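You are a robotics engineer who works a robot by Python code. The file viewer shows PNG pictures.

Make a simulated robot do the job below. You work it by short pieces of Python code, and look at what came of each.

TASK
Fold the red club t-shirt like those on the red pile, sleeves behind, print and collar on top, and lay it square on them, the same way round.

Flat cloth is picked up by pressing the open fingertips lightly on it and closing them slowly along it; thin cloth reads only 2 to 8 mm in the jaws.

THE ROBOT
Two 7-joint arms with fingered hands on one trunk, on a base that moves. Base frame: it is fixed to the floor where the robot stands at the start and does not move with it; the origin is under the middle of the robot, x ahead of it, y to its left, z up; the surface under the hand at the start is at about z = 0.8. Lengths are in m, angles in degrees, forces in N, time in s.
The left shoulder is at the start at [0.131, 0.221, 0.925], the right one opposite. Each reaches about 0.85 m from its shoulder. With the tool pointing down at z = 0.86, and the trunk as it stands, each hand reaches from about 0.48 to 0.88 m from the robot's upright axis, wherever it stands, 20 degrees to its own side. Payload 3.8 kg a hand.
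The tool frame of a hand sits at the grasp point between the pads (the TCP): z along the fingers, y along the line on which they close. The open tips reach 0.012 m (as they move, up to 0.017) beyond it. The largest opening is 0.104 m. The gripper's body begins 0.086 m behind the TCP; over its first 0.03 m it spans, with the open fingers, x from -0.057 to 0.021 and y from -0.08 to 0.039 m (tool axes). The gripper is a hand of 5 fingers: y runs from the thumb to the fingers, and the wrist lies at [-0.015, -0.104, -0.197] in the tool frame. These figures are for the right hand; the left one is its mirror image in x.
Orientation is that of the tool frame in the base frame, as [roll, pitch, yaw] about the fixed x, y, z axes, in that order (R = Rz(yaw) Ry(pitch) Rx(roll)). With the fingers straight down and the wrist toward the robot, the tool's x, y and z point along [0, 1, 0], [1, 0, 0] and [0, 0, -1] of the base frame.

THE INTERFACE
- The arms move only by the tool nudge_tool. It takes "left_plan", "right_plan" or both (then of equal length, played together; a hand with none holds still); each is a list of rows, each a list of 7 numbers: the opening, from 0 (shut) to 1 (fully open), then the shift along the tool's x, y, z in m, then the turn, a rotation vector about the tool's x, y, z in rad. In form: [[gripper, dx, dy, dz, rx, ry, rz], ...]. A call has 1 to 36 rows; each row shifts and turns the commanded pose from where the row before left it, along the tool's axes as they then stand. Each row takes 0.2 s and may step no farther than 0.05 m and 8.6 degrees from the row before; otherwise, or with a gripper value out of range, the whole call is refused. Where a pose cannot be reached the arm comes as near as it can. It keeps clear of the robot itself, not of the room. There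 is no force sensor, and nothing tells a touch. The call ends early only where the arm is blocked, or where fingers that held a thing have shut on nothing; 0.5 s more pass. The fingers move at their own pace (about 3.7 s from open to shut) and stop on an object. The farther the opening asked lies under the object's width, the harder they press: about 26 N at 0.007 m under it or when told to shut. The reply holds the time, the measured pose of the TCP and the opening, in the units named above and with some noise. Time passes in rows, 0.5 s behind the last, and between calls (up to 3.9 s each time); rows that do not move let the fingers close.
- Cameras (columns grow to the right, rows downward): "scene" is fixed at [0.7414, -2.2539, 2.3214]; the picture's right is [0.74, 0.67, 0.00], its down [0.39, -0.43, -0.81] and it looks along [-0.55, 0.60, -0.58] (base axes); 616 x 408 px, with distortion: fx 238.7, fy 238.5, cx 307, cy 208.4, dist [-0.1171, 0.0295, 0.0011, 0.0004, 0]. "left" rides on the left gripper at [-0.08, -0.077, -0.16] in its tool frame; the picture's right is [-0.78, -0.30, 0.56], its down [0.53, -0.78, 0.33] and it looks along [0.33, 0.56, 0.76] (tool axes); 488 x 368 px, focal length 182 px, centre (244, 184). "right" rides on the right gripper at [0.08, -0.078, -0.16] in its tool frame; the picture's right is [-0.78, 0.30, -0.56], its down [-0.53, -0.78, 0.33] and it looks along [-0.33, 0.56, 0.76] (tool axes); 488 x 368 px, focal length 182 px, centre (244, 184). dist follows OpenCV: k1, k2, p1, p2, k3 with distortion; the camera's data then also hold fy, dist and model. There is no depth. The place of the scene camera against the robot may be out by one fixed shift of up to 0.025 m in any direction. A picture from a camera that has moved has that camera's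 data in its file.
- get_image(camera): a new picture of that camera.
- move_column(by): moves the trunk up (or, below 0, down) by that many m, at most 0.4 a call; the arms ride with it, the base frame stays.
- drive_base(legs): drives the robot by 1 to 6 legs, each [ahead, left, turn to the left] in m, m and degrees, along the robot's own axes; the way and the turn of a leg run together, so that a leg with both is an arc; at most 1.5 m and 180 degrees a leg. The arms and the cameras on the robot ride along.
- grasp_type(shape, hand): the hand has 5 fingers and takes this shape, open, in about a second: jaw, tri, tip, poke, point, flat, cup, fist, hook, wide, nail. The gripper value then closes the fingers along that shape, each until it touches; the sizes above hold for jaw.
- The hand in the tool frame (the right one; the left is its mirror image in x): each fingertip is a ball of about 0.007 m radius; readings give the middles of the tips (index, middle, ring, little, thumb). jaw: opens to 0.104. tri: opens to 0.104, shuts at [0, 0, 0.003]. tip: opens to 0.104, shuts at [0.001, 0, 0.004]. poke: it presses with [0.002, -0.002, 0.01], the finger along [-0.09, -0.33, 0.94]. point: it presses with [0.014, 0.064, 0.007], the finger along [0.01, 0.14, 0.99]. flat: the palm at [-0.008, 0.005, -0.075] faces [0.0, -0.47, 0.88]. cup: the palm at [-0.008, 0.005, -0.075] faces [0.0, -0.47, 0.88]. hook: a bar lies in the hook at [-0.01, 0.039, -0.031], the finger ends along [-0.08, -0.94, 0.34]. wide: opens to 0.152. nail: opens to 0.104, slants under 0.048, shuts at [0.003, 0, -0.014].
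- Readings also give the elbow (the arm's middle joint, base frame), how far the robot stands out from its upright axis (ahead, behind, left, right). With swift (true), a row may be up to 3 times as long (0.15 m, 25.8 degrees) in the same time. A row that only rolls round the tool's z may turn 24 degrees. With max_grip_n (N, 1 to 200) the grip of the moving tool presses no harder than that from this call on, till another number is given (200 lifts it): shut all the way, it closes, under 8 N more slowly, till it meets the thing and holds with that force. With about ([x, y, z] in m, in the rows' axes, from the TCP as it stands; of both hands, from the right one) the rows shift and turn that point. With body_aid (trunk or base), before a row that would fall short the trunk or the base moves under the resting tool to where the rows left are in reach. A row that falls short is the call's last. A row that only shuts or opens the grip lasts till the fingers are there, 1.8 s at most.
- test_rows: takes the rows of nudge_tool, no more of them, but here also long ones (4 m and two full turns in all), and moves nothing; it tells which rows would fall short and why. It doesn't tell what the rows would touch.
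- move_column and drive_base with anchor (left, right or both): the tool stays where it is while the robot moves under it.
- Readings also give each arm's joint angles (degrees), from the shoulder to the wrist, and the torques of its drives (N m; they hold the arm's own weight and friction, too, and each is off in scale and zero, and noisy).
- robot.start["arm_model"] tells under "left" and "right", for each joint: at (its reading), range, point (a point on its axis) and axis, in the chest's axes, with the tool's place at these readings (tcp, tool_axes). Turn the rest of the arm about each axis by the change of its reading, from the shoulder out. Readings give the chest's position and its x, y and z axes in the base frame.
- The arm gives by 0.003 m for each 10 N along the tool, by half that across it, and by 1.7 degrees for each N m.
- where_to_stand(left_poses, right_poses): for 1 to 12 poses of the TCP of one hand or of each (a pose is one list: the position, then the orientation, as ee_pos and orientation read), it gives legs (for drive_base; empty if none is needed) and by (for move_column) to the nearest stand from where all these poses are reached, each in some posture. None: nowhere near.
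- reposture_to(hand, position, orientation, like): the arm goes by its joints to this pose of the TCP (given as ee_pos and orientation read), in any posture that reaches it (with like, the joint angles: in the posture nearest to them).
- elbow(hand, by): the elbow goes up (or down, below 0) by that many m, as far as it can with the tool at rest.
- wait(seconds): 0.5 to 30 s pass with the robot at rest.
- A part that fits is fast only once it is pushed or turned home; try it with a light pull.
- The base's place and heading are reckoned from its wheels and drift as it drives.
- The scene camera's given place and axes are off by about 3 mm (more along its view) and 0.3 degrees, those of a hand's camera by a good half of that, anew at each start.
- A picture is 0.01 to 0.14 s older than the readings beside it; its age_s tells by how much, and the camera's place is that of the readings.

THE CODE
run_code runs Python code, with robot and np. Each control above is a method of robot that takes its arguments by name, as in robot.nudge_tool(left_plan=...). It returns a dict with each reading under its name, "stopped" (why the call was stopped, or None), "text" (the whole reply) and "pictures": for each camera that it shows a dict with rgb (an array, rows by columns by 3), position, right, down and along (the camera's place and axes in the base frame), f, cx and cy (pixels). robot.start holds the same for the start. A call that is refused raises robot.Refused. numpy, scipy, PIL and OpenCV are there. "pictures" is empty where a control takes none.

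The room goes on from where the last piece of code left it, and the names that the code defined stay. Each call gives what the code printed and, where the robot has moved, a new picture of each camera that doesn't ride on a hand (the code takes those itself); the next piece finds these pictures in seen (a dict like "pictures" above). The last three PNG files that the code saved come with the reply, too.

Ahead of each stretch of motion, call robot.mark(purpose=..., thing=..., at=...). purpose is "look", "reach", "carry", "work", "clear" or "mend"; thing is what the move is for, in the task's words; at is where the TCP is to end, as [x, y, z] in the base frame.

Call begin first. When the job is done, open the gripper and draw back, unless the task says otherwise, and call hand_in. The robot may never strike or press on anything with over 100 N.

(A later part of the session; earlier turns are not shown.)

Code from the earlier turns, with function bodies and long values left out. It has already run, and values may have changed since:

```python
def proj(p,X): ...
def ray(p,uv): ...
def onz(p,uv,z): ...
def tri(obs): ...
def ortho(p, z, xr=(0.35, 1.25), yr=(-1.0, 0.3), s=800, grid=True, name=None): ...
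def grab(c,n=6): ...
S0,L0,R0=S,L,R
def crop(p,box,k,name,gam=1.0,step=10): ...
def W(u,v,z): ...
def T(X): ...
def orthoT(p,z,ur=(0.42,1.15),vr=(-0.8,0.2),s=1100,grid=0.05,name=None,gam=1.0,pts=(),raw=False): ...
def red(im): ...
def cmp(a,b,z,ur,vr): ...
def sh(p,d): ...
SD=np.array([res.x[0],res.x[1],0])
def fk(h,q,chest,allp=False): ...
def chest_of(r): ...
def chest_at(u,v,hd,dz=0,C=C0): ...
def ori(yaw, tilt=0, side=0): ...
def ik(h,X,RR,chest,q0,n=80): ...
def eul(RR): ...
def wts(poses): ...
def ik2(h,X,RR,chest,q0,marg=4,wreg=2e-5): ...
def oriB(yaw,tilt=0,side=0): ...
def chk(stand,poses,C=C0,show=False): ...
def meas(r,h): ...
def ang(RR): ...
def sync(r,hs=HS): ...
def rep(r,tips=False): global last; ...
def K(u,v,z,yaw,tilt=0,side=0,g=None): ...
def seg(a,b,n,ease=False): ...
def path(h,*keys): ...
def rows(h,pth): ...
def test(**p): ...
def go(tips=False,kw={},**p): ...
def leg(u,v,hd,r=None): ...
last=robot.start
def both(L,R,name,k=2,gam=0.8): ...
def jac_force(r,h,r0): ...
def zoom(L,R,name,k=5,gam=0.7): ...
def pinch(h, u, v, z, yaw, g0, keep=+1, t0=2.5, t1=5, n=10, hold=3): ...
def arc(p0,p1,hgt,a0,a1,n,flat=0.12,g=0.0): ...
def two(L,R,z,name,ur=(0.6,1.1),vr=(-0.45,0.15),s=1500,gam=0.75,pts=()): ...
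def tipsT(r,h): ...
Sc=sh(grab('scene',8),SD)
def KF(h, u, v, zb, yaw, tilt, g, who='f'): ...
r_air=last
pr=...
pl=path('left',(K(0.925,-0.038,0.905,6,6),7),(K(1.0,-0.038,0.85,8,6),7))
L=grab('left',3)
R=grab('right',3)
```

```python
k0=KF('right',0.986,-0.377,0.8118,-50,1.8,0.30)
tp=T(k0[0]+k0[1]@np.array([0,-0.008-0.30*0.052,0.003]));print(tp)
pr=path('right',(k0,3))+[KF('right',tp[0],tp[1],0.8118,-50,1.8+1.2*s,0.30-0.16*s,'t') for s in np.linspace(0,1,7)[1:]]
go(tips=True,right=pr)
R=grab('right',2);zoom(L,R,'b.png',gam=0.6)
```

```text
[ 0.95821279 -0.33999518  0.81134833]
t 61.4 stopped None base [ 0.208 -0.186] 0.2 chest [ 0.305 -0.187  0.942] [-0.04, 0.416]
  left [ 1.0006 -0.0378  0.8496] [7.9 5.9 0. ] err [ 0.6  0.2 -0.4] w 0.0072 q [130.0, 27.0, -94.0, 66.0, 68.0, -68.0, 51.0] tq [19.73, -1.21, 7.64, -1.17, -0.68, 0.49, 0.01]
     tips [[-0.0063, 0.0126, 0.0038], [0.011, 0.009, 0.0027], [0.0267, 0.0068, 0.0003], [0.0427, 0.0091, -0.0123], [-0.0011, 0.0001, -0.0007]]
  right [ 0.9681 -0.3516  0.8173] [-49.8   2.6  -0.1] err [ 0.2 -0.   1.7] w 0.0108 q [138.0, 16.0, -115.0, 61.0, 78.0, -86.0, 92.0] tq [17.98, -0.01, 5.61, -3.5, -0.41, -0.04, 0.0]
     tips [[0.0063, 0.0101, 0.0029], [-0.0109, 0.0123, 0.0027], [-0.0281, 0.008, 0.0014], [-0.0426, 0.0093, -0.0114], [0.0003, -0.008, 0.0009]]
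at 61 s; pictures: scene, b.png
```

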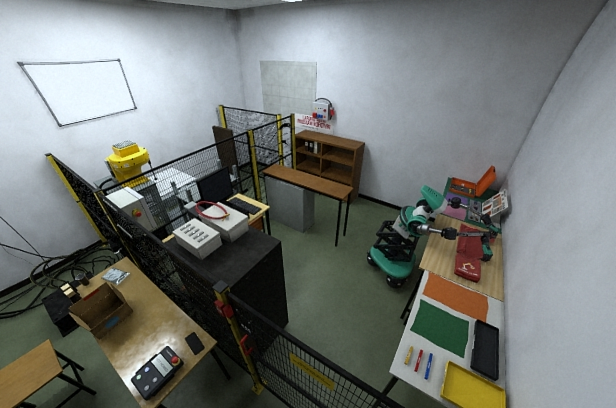

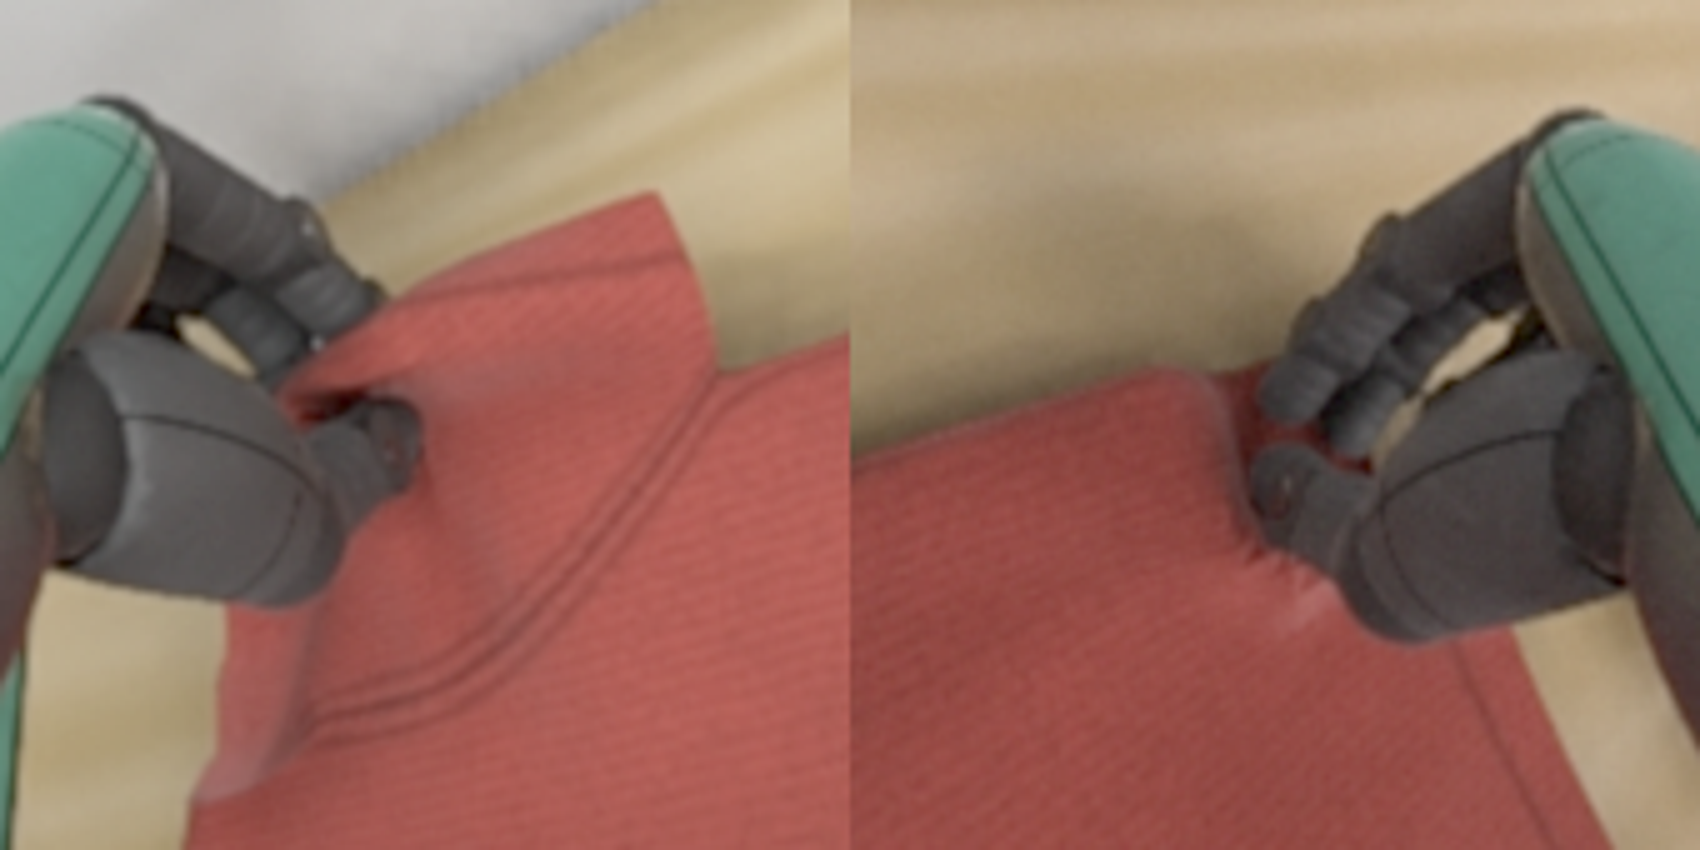

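```python
R=grab('right',4)
print(tipsT(last,'right').round(4),T(R['position']))
orthoT(R,0.815,(0.88,1.04),(-0.44,-0.24),4500,grid=0.02,gam=0.55,name='a.png',pts=tipsT(last,'right'))
Sc=sh(grab('scene',8),SD);orthoT(Sc,0.815,(0.62,1.1),(-0.5,0.2),1500,name='b.png',gam=0.7)
```

```text
[[ 0.9795 -0.3554  0.8149]
 [ 0.9678 -0.3681  0.8152]
 [ 0.9518 -0.3759  0.8163]
 [ 0.9412 -0.3858  0.8292]
 [ 0.9632 -0.3453  0.816 ]] [ 0.97458012 -0.23474514  0.974     ]
at 61 s; pictures: a.png, b.png
```

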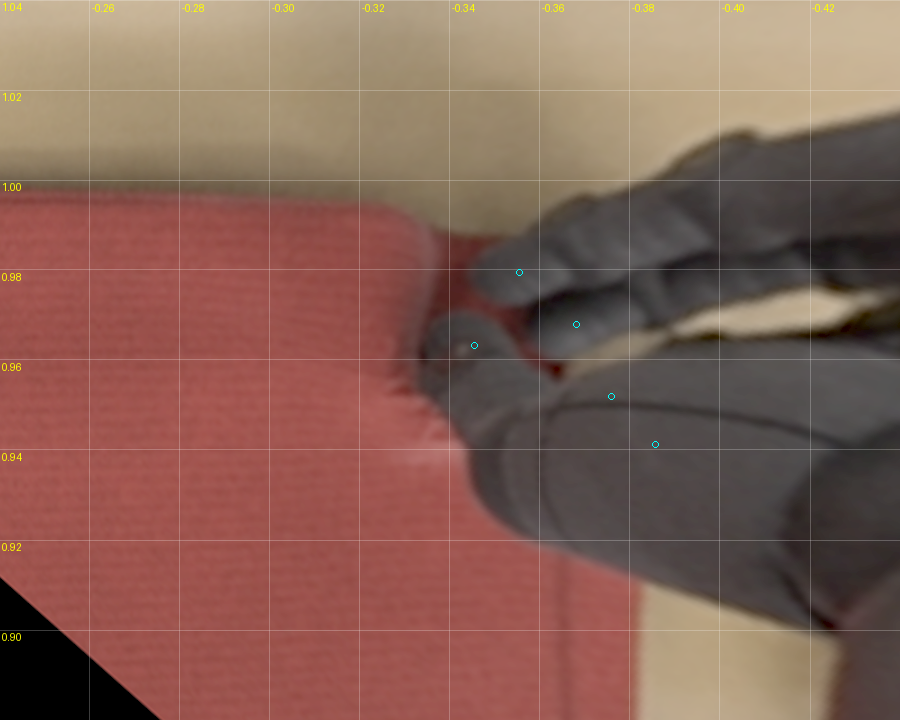

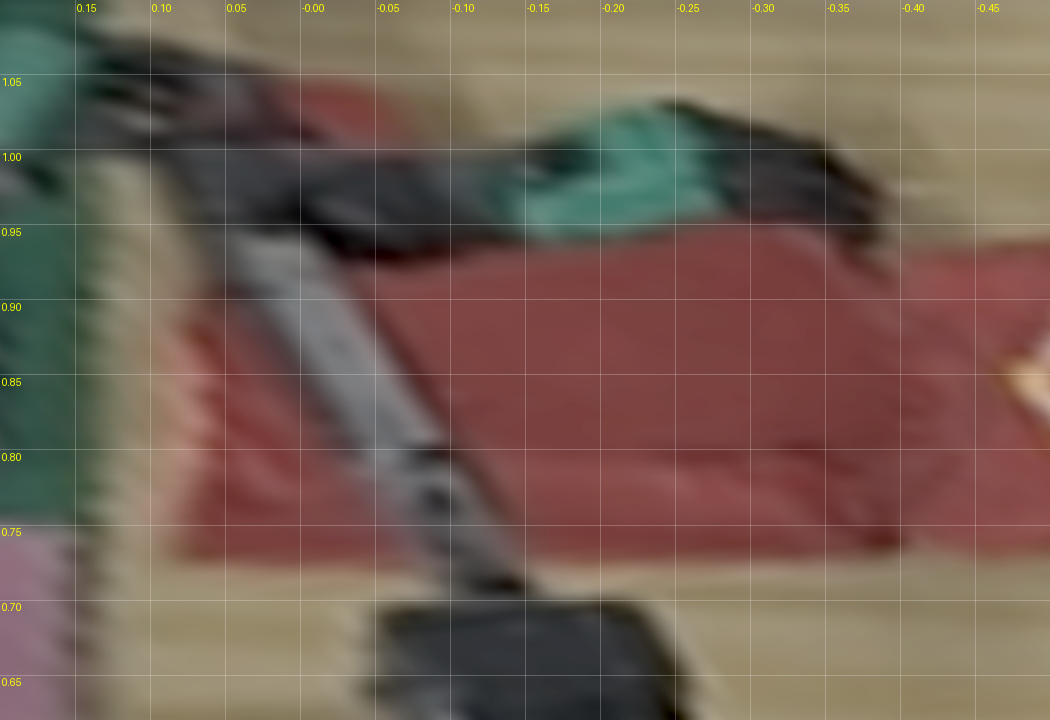

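```python
r_air=last
pr=path('right',(K(0.969,-0.350,0.843,-56,3,g=0.2),3),(K(0.970,-0.335,0.843,-70,4,g=0.42),4),(K(0.970,-0.335,0.8155,-70,4,g=0.42),4))
test(right=pr+pinch('right',0.970,-0.335,0.8155,-70,0.42,keep=-0.7,t0=4,t1=6,n=10))
```

```text
right 25 max step 0.009 3.5
every row is in reach
right fingertips at the last pose, as now bent (base frame): [[1.013, -0.179, 0.814], [0.999, -0.189, 0.814], [0.982, -0.193, 0.816], [0.969, -0.201, 0.829], [0.999, -0.166, 0.814]]
at 61 s; pictures: scene
```

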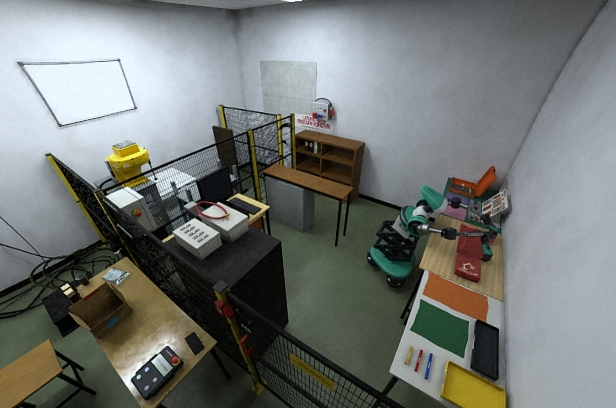

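```python
go(tips=True,right=pr)
R=grab('right',2);zoom(L,R,'b.png',gam=0.6)
orthoT(R,0.815,(0.88,1.04),(-0.44,-0.24),4500,grid=0.02,gam=0.55,name='a.png',pts=tipsT(last,'right'))
```

```text
t 64.0 stopped None base [ 0.208 -0.186] 0.2 chest [ 0.304 -0.187  0.942] [-0.04, 0.416]
  left [ 1.0002 -0.0379  0.8501] [7.9 6.  0. ] err [0.2 0.1 0.1] w 0.0072 q [130.0, 27.0, -94.0, 66.0, 68.0, -68.0, 51.0] tq [19.55, -1.24, 7.39, -1.07, -0.67, 0.53, 0.02]
     tips [[-0.0063, 0.0126, 0.0038], [0.011, 0.009, 0.0027], [0.0267, 0.0068, 0.0003], [0.0427, 0.0091, -0.0123], [-0.0011, 0.0001, -0.0007]]
  right [ 0.9699 -0.3351  0.8189] [-70.2   3.8   0.3] err [-0.1 -0.1  3.4] w 0.0432 q [132.0, 1.0, -113.0, 36.0, 78.0, -98.0, 100.0] tq [16.11, 0.79, 3.39, -3.07, -0.33, -0.02, -0.03]
     tips [[0.0066, 0.0275, 0.0044], [-0.0106, 0.0289, 0.0044], [-0.0279, 0.0291, 0.0014], [-0.0429, 0.0309, -0.0127], [-0.0002, -0.0296, 0.0035]]
at 64 s; pictures: scene, b.png, a.png
```

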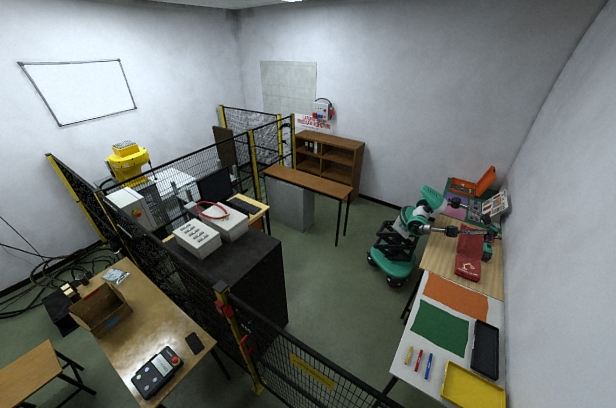

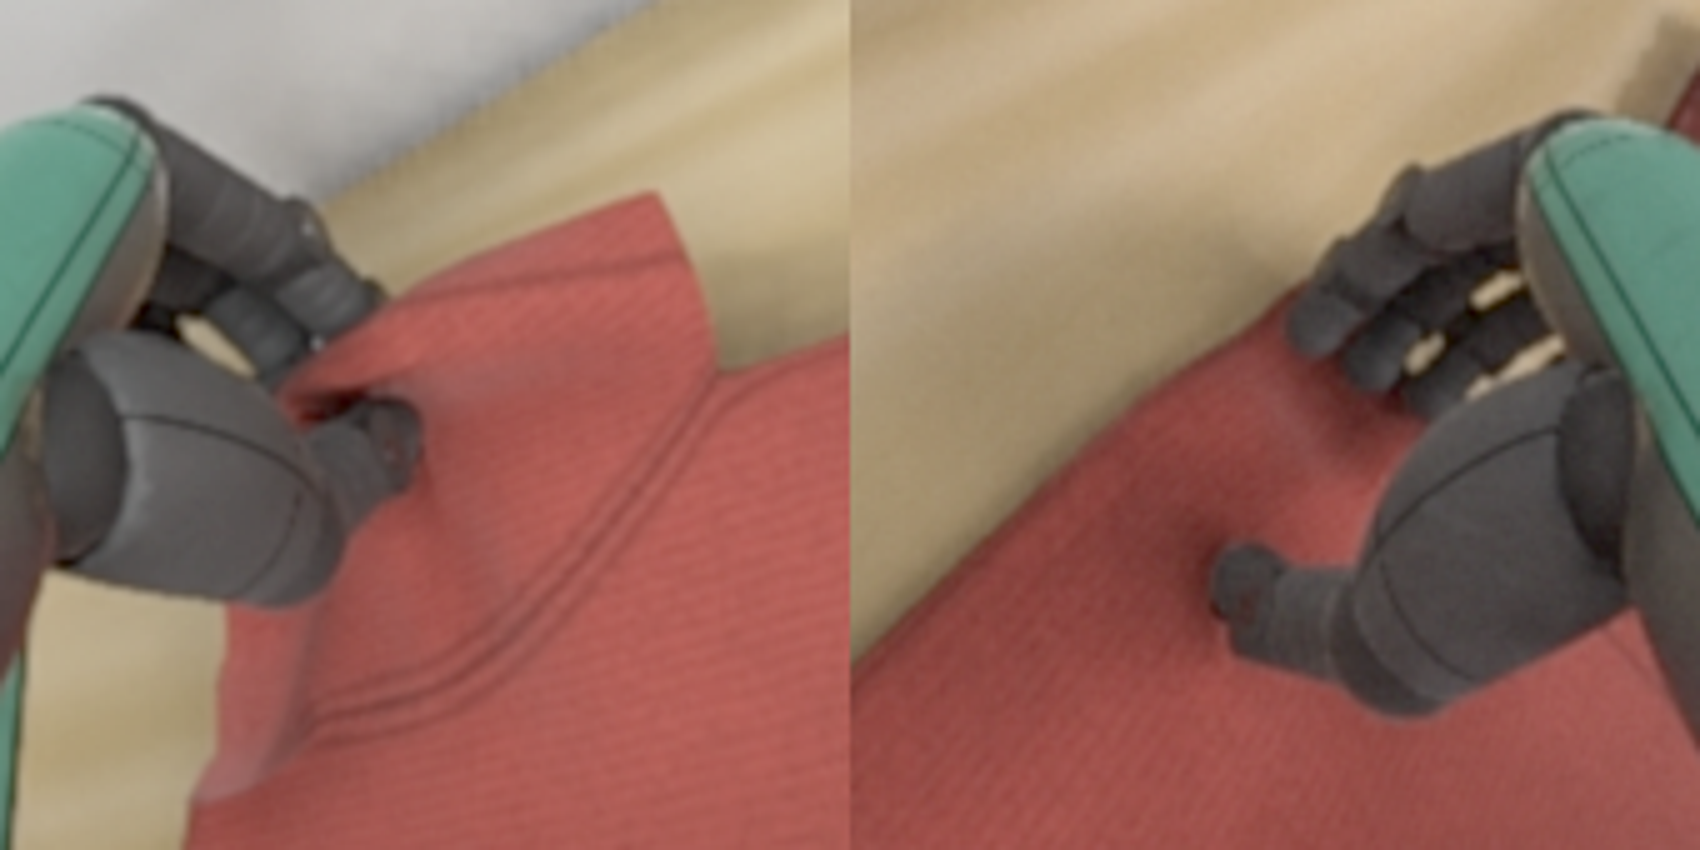

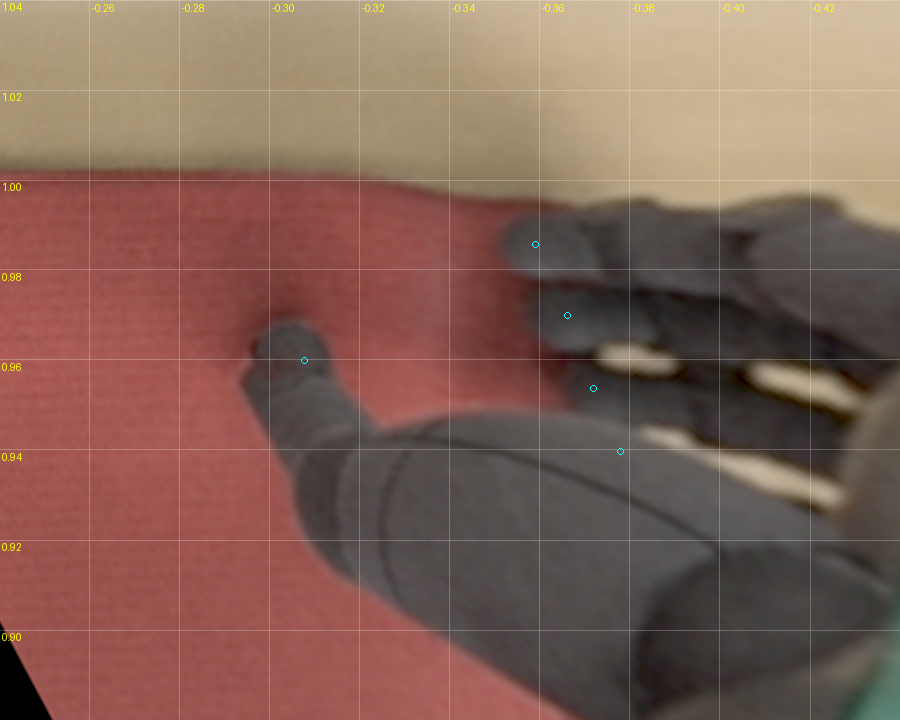

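```python
go(tips=True,right=pinch('right',0.970,-0.335,0.8155,-70,0.42,keep=-0.5,t0=4,t1=6,n=10))
L=grab('left',2);R=grab('right',2);zoom(L,R,'b.png',gam=0.6);two(L,R,0.81,'a.png',ur=(0.8,1.1))
Sc=sh(grab('scene',8),SD);orthoT(Sc,0.815,(0.62,1.1),(-0.5,0.2),1500,name='c.png',gam=0.7)
```

```text
t 67.4 stopped None base [ 0.208 -0.186] 0.2 chest [ 0.305 -0.187  0.942] [-0.04, 0.416]
  left [ 1.0008 -0.0372  0.8498] [7.9 5.9 0. ] err [ 0.8  0.8 -0.2] w 0.0072 q [130.0, 27.0, -94.0, 66.0, 68.0, -68.0, 51.0] tq [20.32, -0.7, 7.43, -0.96, -0.64, 0.48, -0.01]
     tips [[-0.0063, 0.0126, 0.0038], [0.011, 0.009, 0.0027], [0.0267, 0.0068, 0.0003], [0.0427, 0.0091, -0.0123], [-0.0011, 0.0001, -0.0007]]
  right [ 0.9667 -0.3257  0.8166] [-70.2   5.6   0.1] err [ 0.3 -0.4  1.1] w 0.0003 q [132.0, -0.0, -114.0, 38.0, 77.0, -99.0, 102.0] tq [19.17, 0.59, 3.43, -3.37, -0.84, -0.04, 0.12]
     tips [[0.0091, -0.0021, 0.0002], [-0.0109, 0.0021, 0.0008], [-0.028, 0.0027, 0.0009], [-0.043, 0.0051, -0.0127], [0.0011, 0.0127, -0.0066]]
at 68 s; pictures: scene, b.png, a.png, c.png
```

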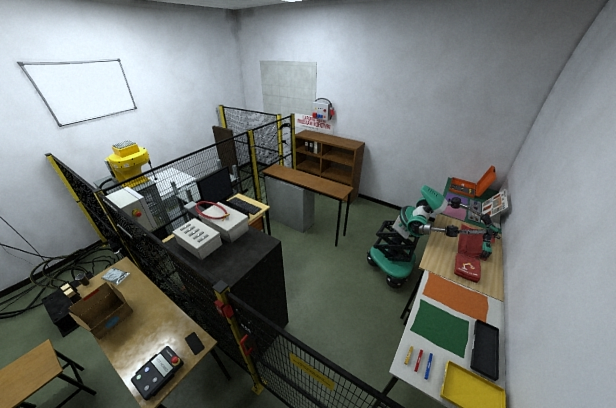

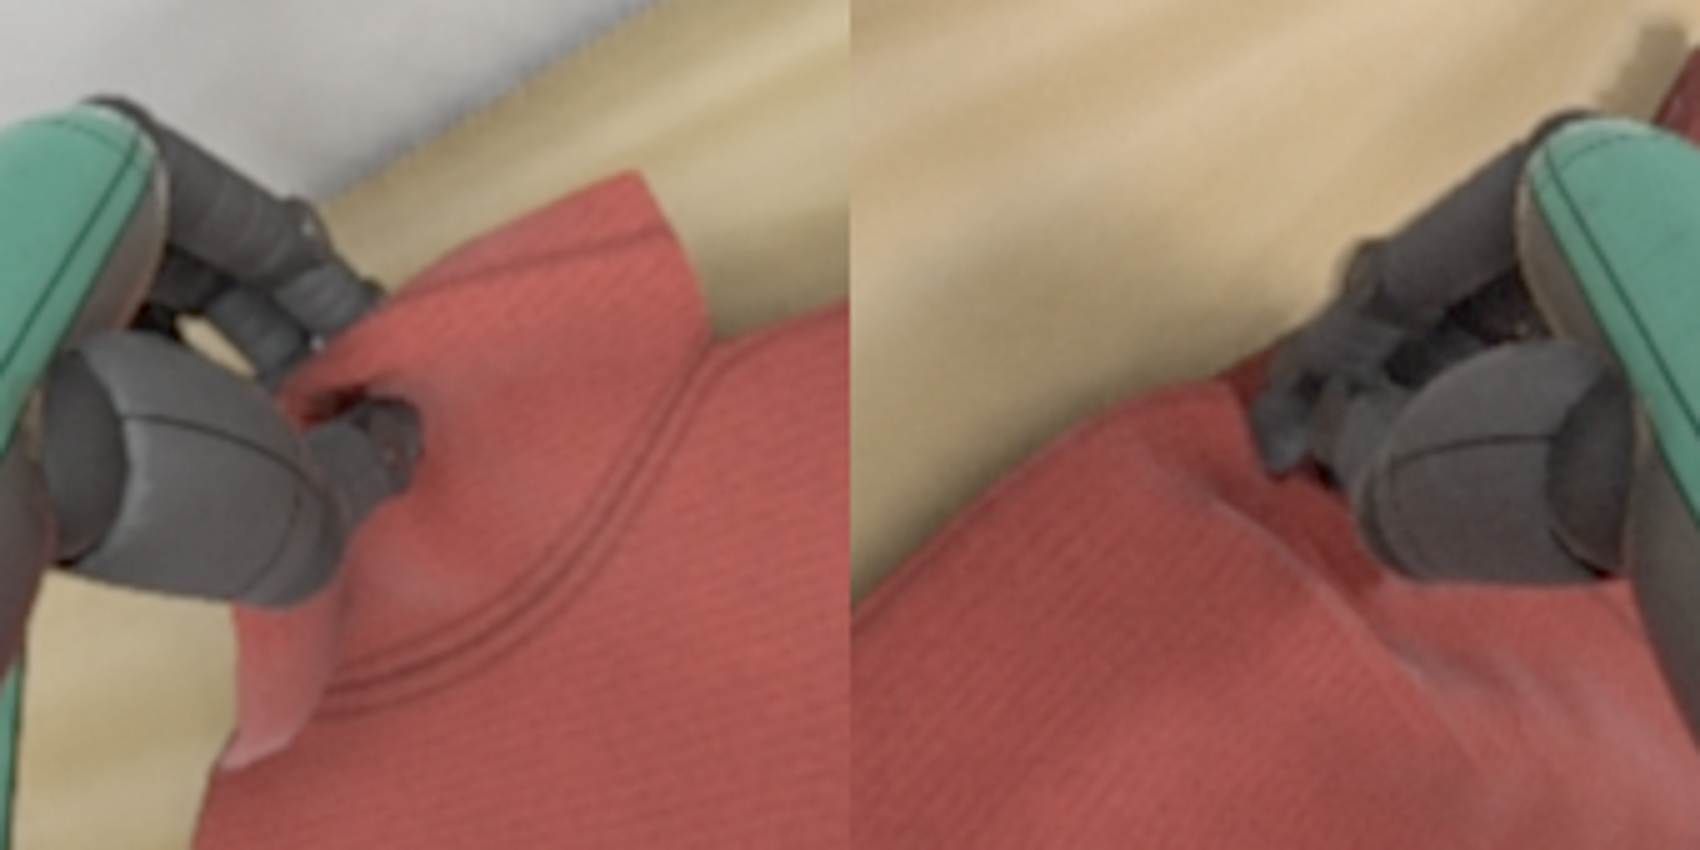

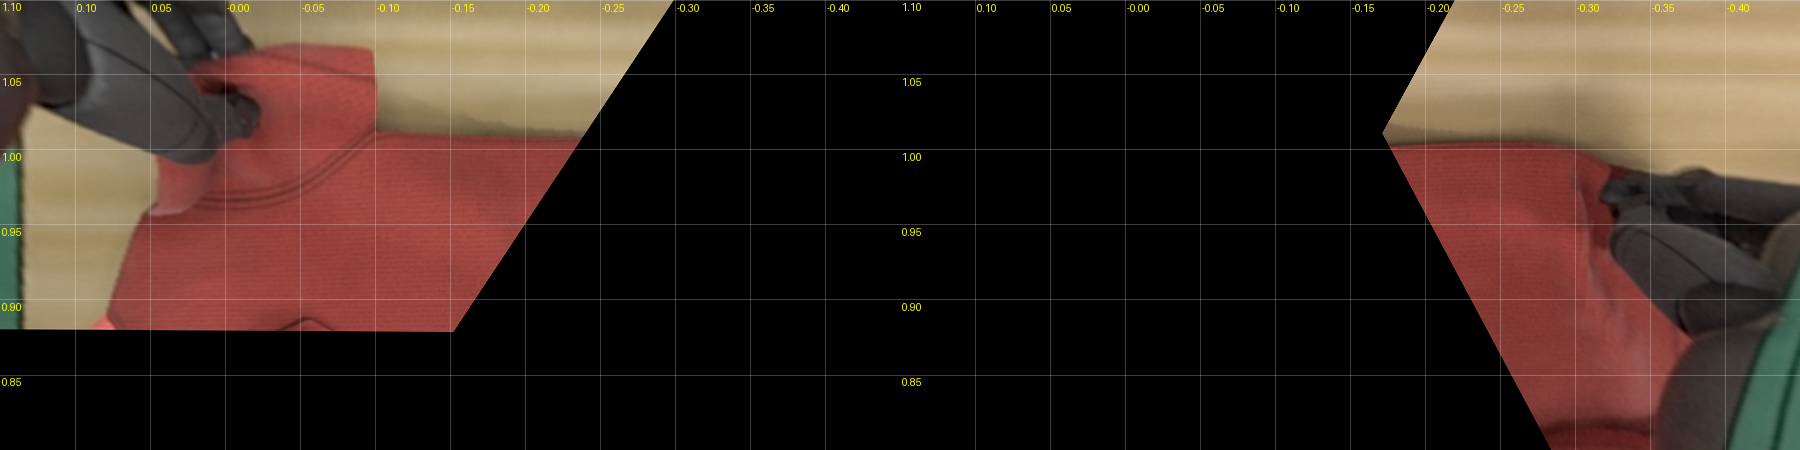

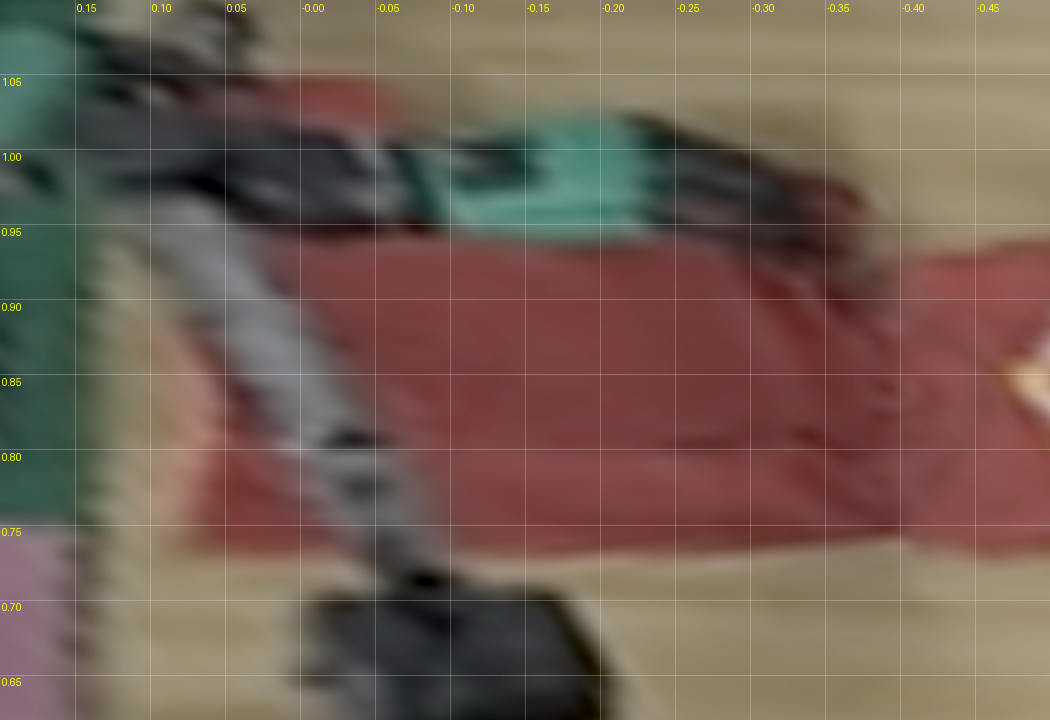

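```python
pr=path('right',(K(0.968,-0.327,0.845,-70,5,g=0.1),3),(K(0.972,-0.312,0.855,-70,5,g=0.45),8))
go(tips=True,right=pr)
R=grab('right',3);zoom(L,R,'b.png',gam=0.6)
orthoT(R,0.815,(0.84,1.04),(-0.44,-0.2),4000,grid=0.02,gam=0.55,name='a.png',pts=tipsT(last,'right'))
print(T(R['position']))
```

```text
t 71.0 stopped None base [ 0.208 -0.186] 0.2 chest [ 0.305 -0.187  0.941] [-0.04, 0.416]
  left [ 1.0008 -0.037   0.8496] [7.9 5.9 0. ] err [ 0.8  1.  -0.4] w 0.0072 q [130.0, 27.0, -94.0, 66.0, 68.0, -69.0, 51.0] tq [19.9, -0.67, 7.73, -0.94, -0.66, 0.48, -0.03]
     tips [[-0.0063, 0.0126, 0.0038], [0.011, 0.009, 0.0027], [0.0267, 0.0068, 0.0003], [0.0427, 0.0091, -0.0123], [-0.0011, 0.0001, -0.0007]]
  right [ 0.9721 -0.3117  0.8555] [-70.    5.   -0.1] err [0.1 0.3 0.5] w 0.0438 q [130.0, -11.0, -105.0, 16.0, 68.0, -101.0, 89.0] tq [19.83, 2.12, 1.62, -2.3, -0.86, 0.09, 0.13]
     tips [[0.0071, 0.0306, 0.0046], [-0.0115, 0.0296, 0.0041], [-0.0274, 0.031, -0.0009], [-0.0436, 0.0331, -0.0121], [-0.0006, -0.0314, 0.0033]]
[ 1.01633475 -0.19831054  1.0084    ]
at 71 s; pictures: scene, b.png, a.png
```

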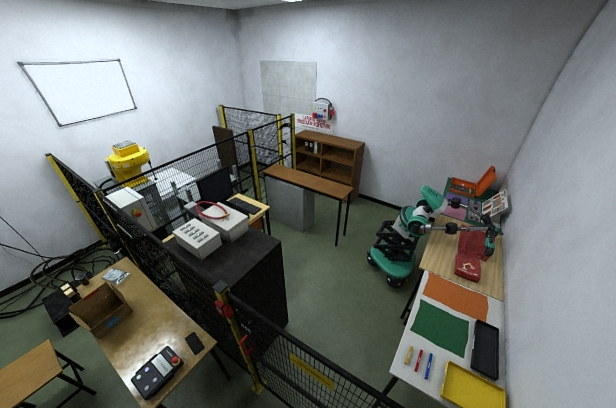

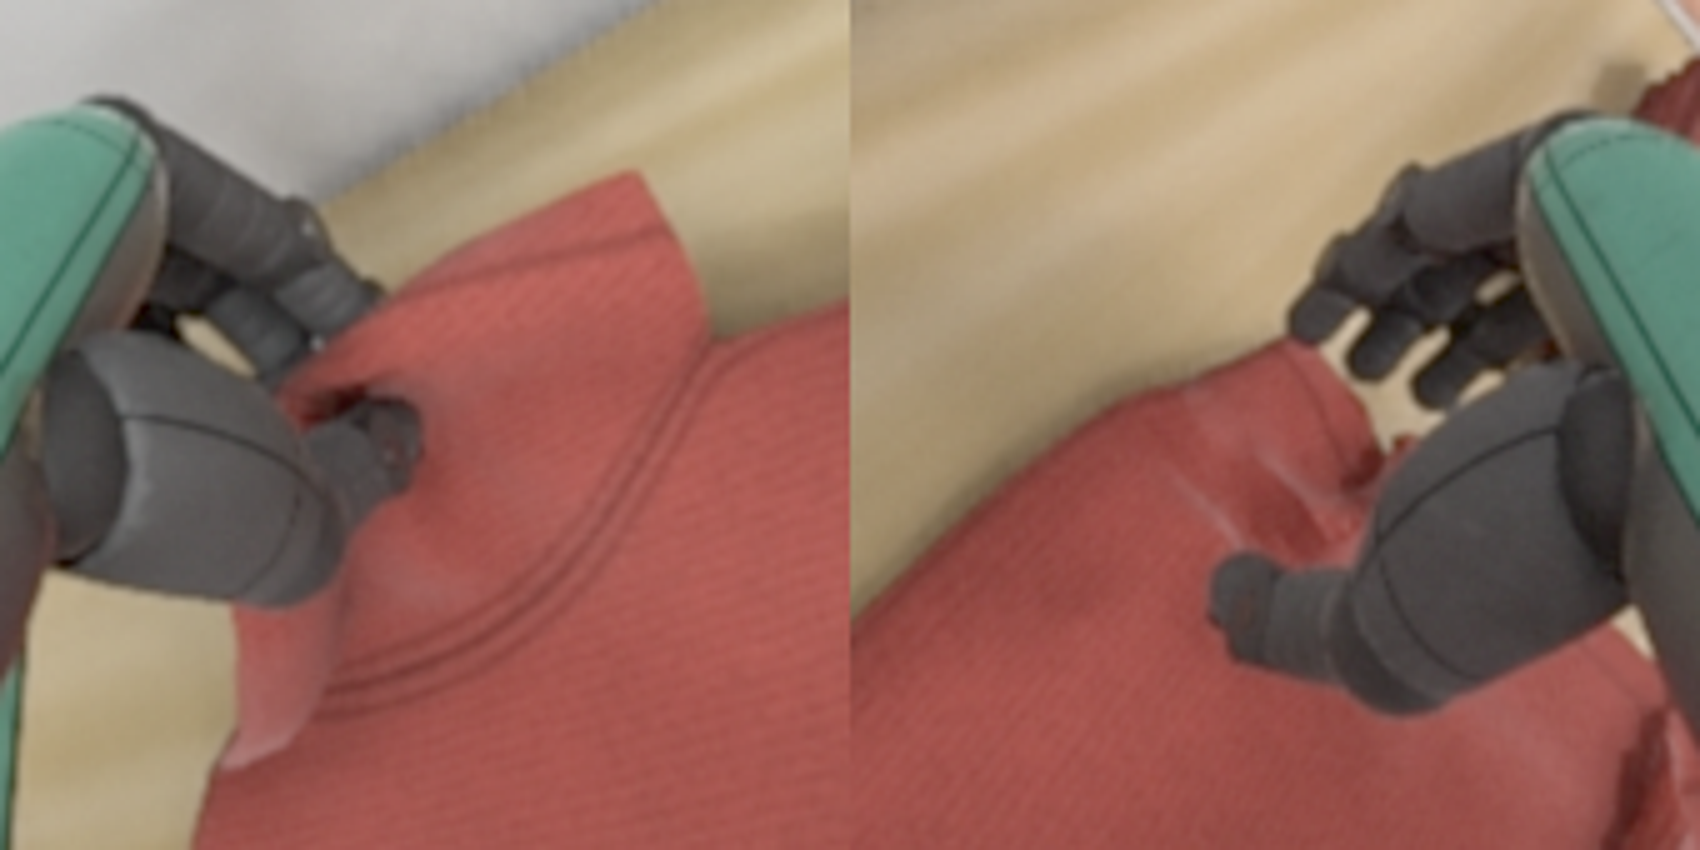

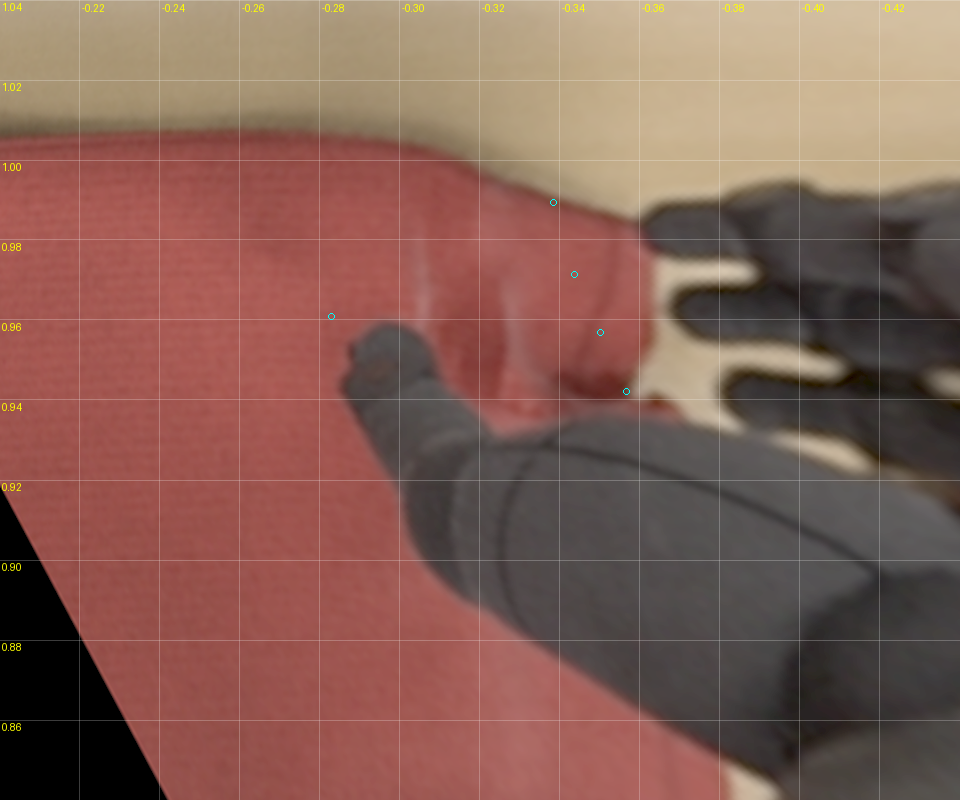

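```python
pl=path('left',(K(0.945,-0.038,0.897,4,9),8,1))
pr=path('right',(K(0.99,-0.312,0.872,-15,0,g=0.45),8,1))
test(left=pl,right=pr)
go(left=pl,right=pr)
L=grab('left',3);R=grab('right',3);both(L,R,'c.png',gam=0.65);two(L,R,0.81,'a.png',ur=(0.76,1.1))
print(T(L['position']),T(R['position']))
Sc=sh(grab('scene',8),SD);orthoT(Sc,0.815,(0.62,1.1),(-0.5,0.2),1500,name='b.png',gam=0.7)
```

```text
left 8 max step 0.011 0.8
right 8 max step 0.004 8.5
every row is in reach
left fingertips at the last pose, as now bent (base frame): [[0.955, 0.102, 0.895], [0.948, 0.118, 0.895], [0.941, 0.133, 0.898], [0.938, 0.149, 0.91], [0.941, 0.104, 0.898]]
right fingertips at the last pose, as now bent (base frame): [[1.056, -0.157, 0.868], [1.055, -0.174, 0.869], [1.054, -0.191, 0.873], [1.054, -0.206, 0.885], [0.995, -0.156, 0.87]]
t 73.2 stopped None base [ 0.208 -0.186] 0.2 chest [ 0.305 -0.187  0.942] [-0.04, 0.416]
  left [ 0.9457 -0.0378  0.8968] [4.2 8.6 0.1] err [ 0.7  0.2 -0.2] w 0.0072 q [135.0, 37.0, -92.0, 84.0, 68.0, -73.0, 54.0] tq [17.61, -1.59, 8.4, -1.38, -0.69, 0.42, -0.06]
  right [ 0.99   -0.3124  0.8728] [-14.8  -0.3   0.1] err [-0.  -0.4  0.8] w 0.0444 q [130.0, 20.0, -88.0, 57.0, 69.0, -80.0, 53.0] tq [19.31, -0.21, 6.65, -1.44, -0.54, 0.51, 0.01]
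[ 0.85135255 -0.12587359  1.0435    ] [ 0.93632832 -0.21557408  1.0343    ]
at 73 s; pictures: scene, c.png, a.png, b.png
```

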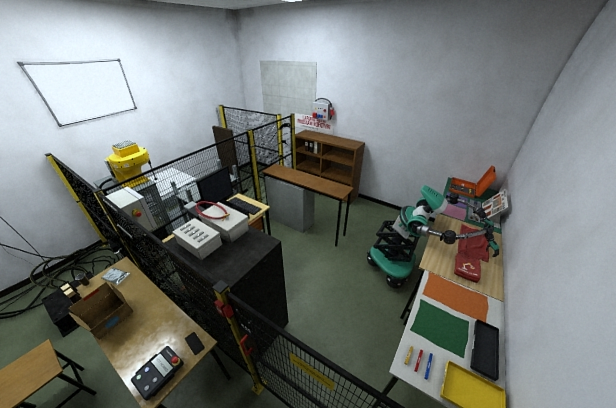

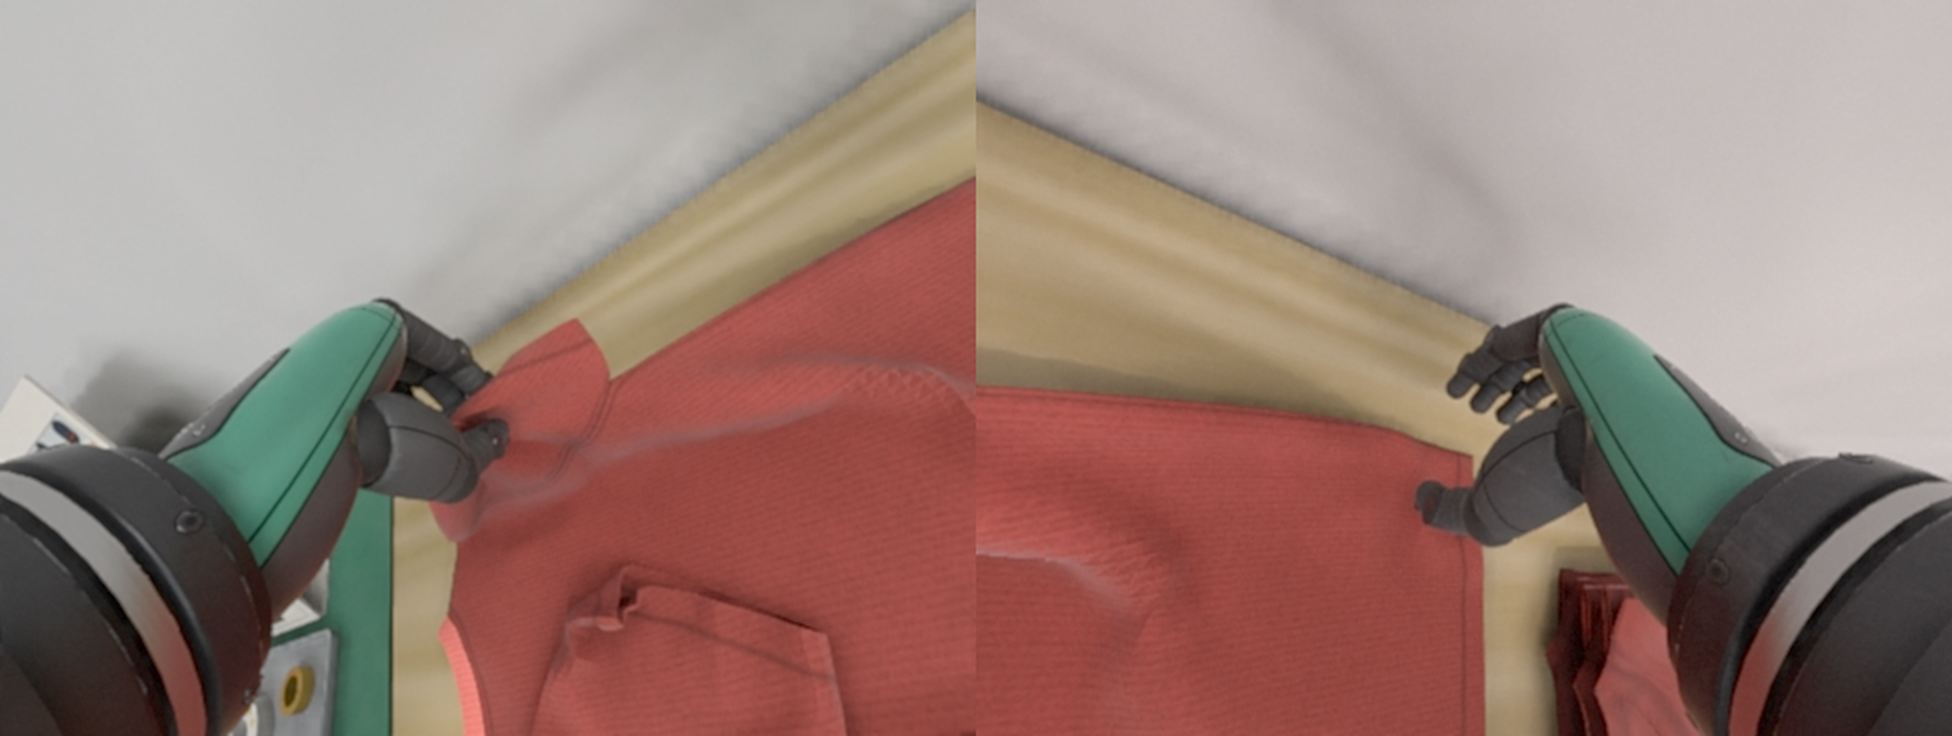

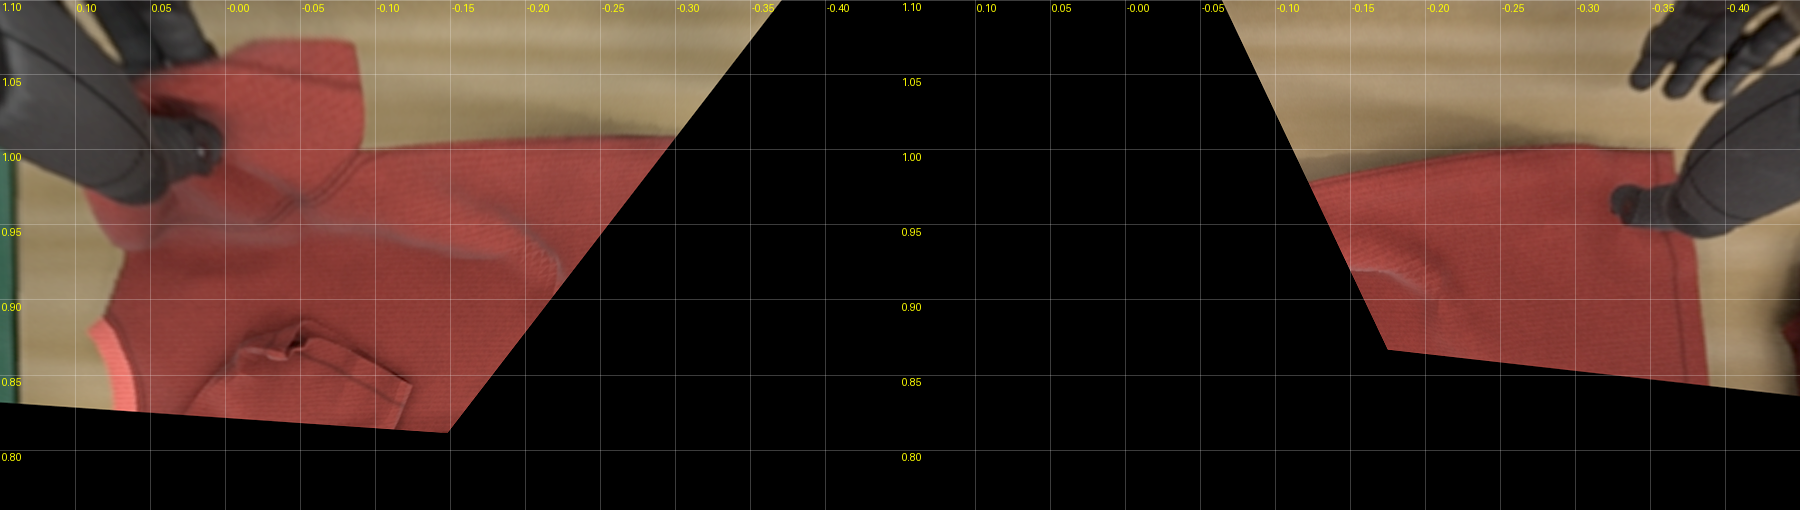

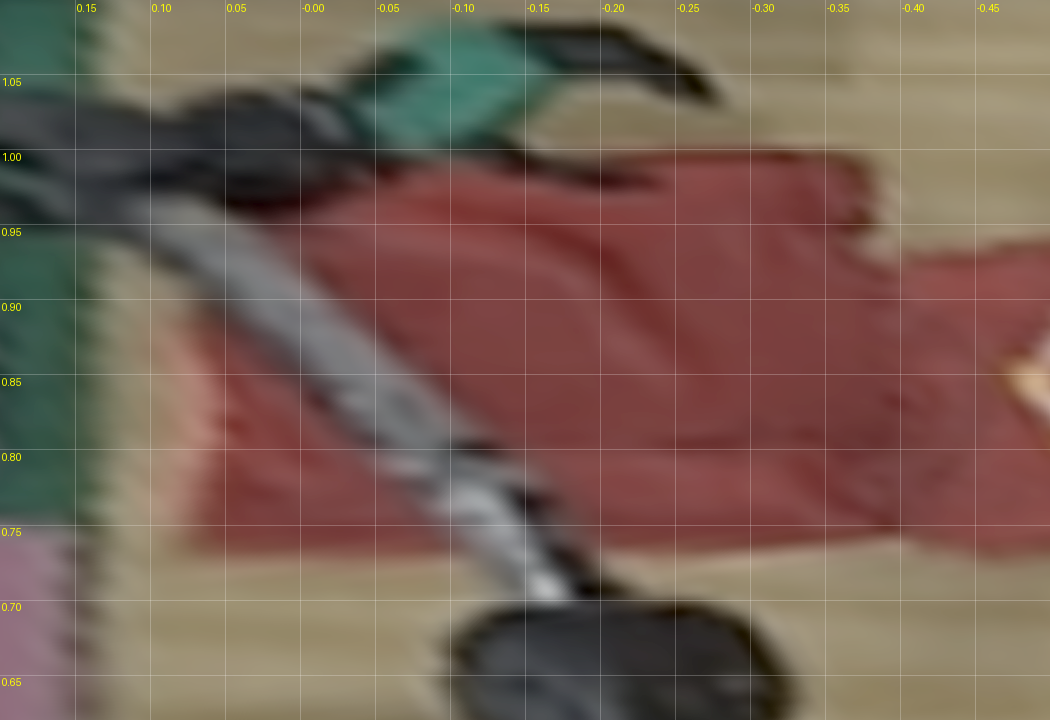

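```python
Cn=chest_of(last)
print(last['stands out'])
farB=[('left',0.945,-0.038,0.897,4,9),('left',0.945,-0.038,0.897,25,9),('left',0.835,-0.036,0.835,10,15),('right',0.975,-0.34,0.816,125),('right',0.975,-0.34,0.816,105),('right',0.975,-0.34,0.816,90),('right',0.86,-0.35,0.83,60),('right',0.86,-0.35,0.83,30)]
for hd in(15,25,35):
 for u0 in(0.2,0.22):
  for v0 in(-0.2,-0.26,-0.32,-0.38): print(hd,u0,v0,chk((u0,v0,hd),farB))
S=grab('scene',10);crop(S,(360,185,450,290),10,'a.png',0.55)
crop(R0,(0,280,110,368),8,'b.png',0.5);crop(L0,(370,270,488,368),8,'c.png',0.5)
```

```text
[0.84, 0.38, 0.44, 0.36]
15 0.2 -0.2 l  0 l  0 l  0 r 37 r 14 r  0 r  0 r  0
15 0.2 -0.26 l  0 l  0 l  0 r 36 r 12 r  0 r  0 r  0
15 0.2 -0.32 l  0 l  0 l  0 r 39 r 14 r  0 r  0 r  0
15 0.2 -0.38 l  0 l  0 l  0 r 47 r 21 r  1 r  0 r  0
15 0.22 -0.2 l  0 l  0 l  0 r 21 r  0 r  0 r  0 r  0
15 0.22 -0.26 l  0 l  0 l  0 r 21 r  0 r  0 r  0 r  0
15 0.22 -0.32 l  0 l  0 l  0 r 24 r  0 r  0 r  0 r  0
15 0.22 -0.38 l  0 l  0 l  0 r 32 r  6 r  0 r  0 r  0
25 0.2 -0.2 l  0 l 11 l  0 r 18 r  0 r  0 r  0 r  0
25 0.2 -0.26 l  0 l  0 l  0 r 14 r  0 r  0 r  0 r  0
25 0.2 -0.32 l  0 l  0 l  0 r 15 r  0 r  0 r  0 r  0
25 0.2 -0.38 l  0 l  0 l  0 r 21 r  0 r  0 r  0 r  0
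25 0.22 -0.2 l  0 l  0 l  0 r  4 r  0 r  0 r  0 r  0
25 0.22 -0.26 l  0 l  0 l  0 r  0 r  0 r  0 r  0 r  0
25 0.22 -0.32 l  0 l  0 l  0 r  0 r  0 r  0 r  0 r  0
25 0.22 -0.38 l  0 l  0 l  0 r  6 r  0 r  0 r  0 r  0
35 0.2 -0.2 l 41 l 60 l  0 r  8 r  0 r  0 r  0 r  0
35 0.2 -0.26 l 28 l 43 l  0 r  1 r  0 r  0 r  0 r  0
35 0.2 -0.32 l 22 l 31 l  0 r  0 r  0 r  0 r  0 r  0
35 0.2 -0.38 l 24 l 27 l  0 r  0 r  0 r  0 r  0 r  0
35 0.22 -0.2 l 27 l 46 l  0 r  0 r  0 r  0 r  0 r  0
35 0.22 -0.26 l 13 l 28 l  0 r  0 r  0 r  0 r  0 r  0
35 0.22 -0.32 l  7 l 16 l  0 r  0 r  0 r  0 r  0 r  0
35 0.22 -0.38 l  9 l 12 l  0 r  0 r  0 r  0 r  0 r  0
at 73 s; pictures: a.png, b.png, c.png
```

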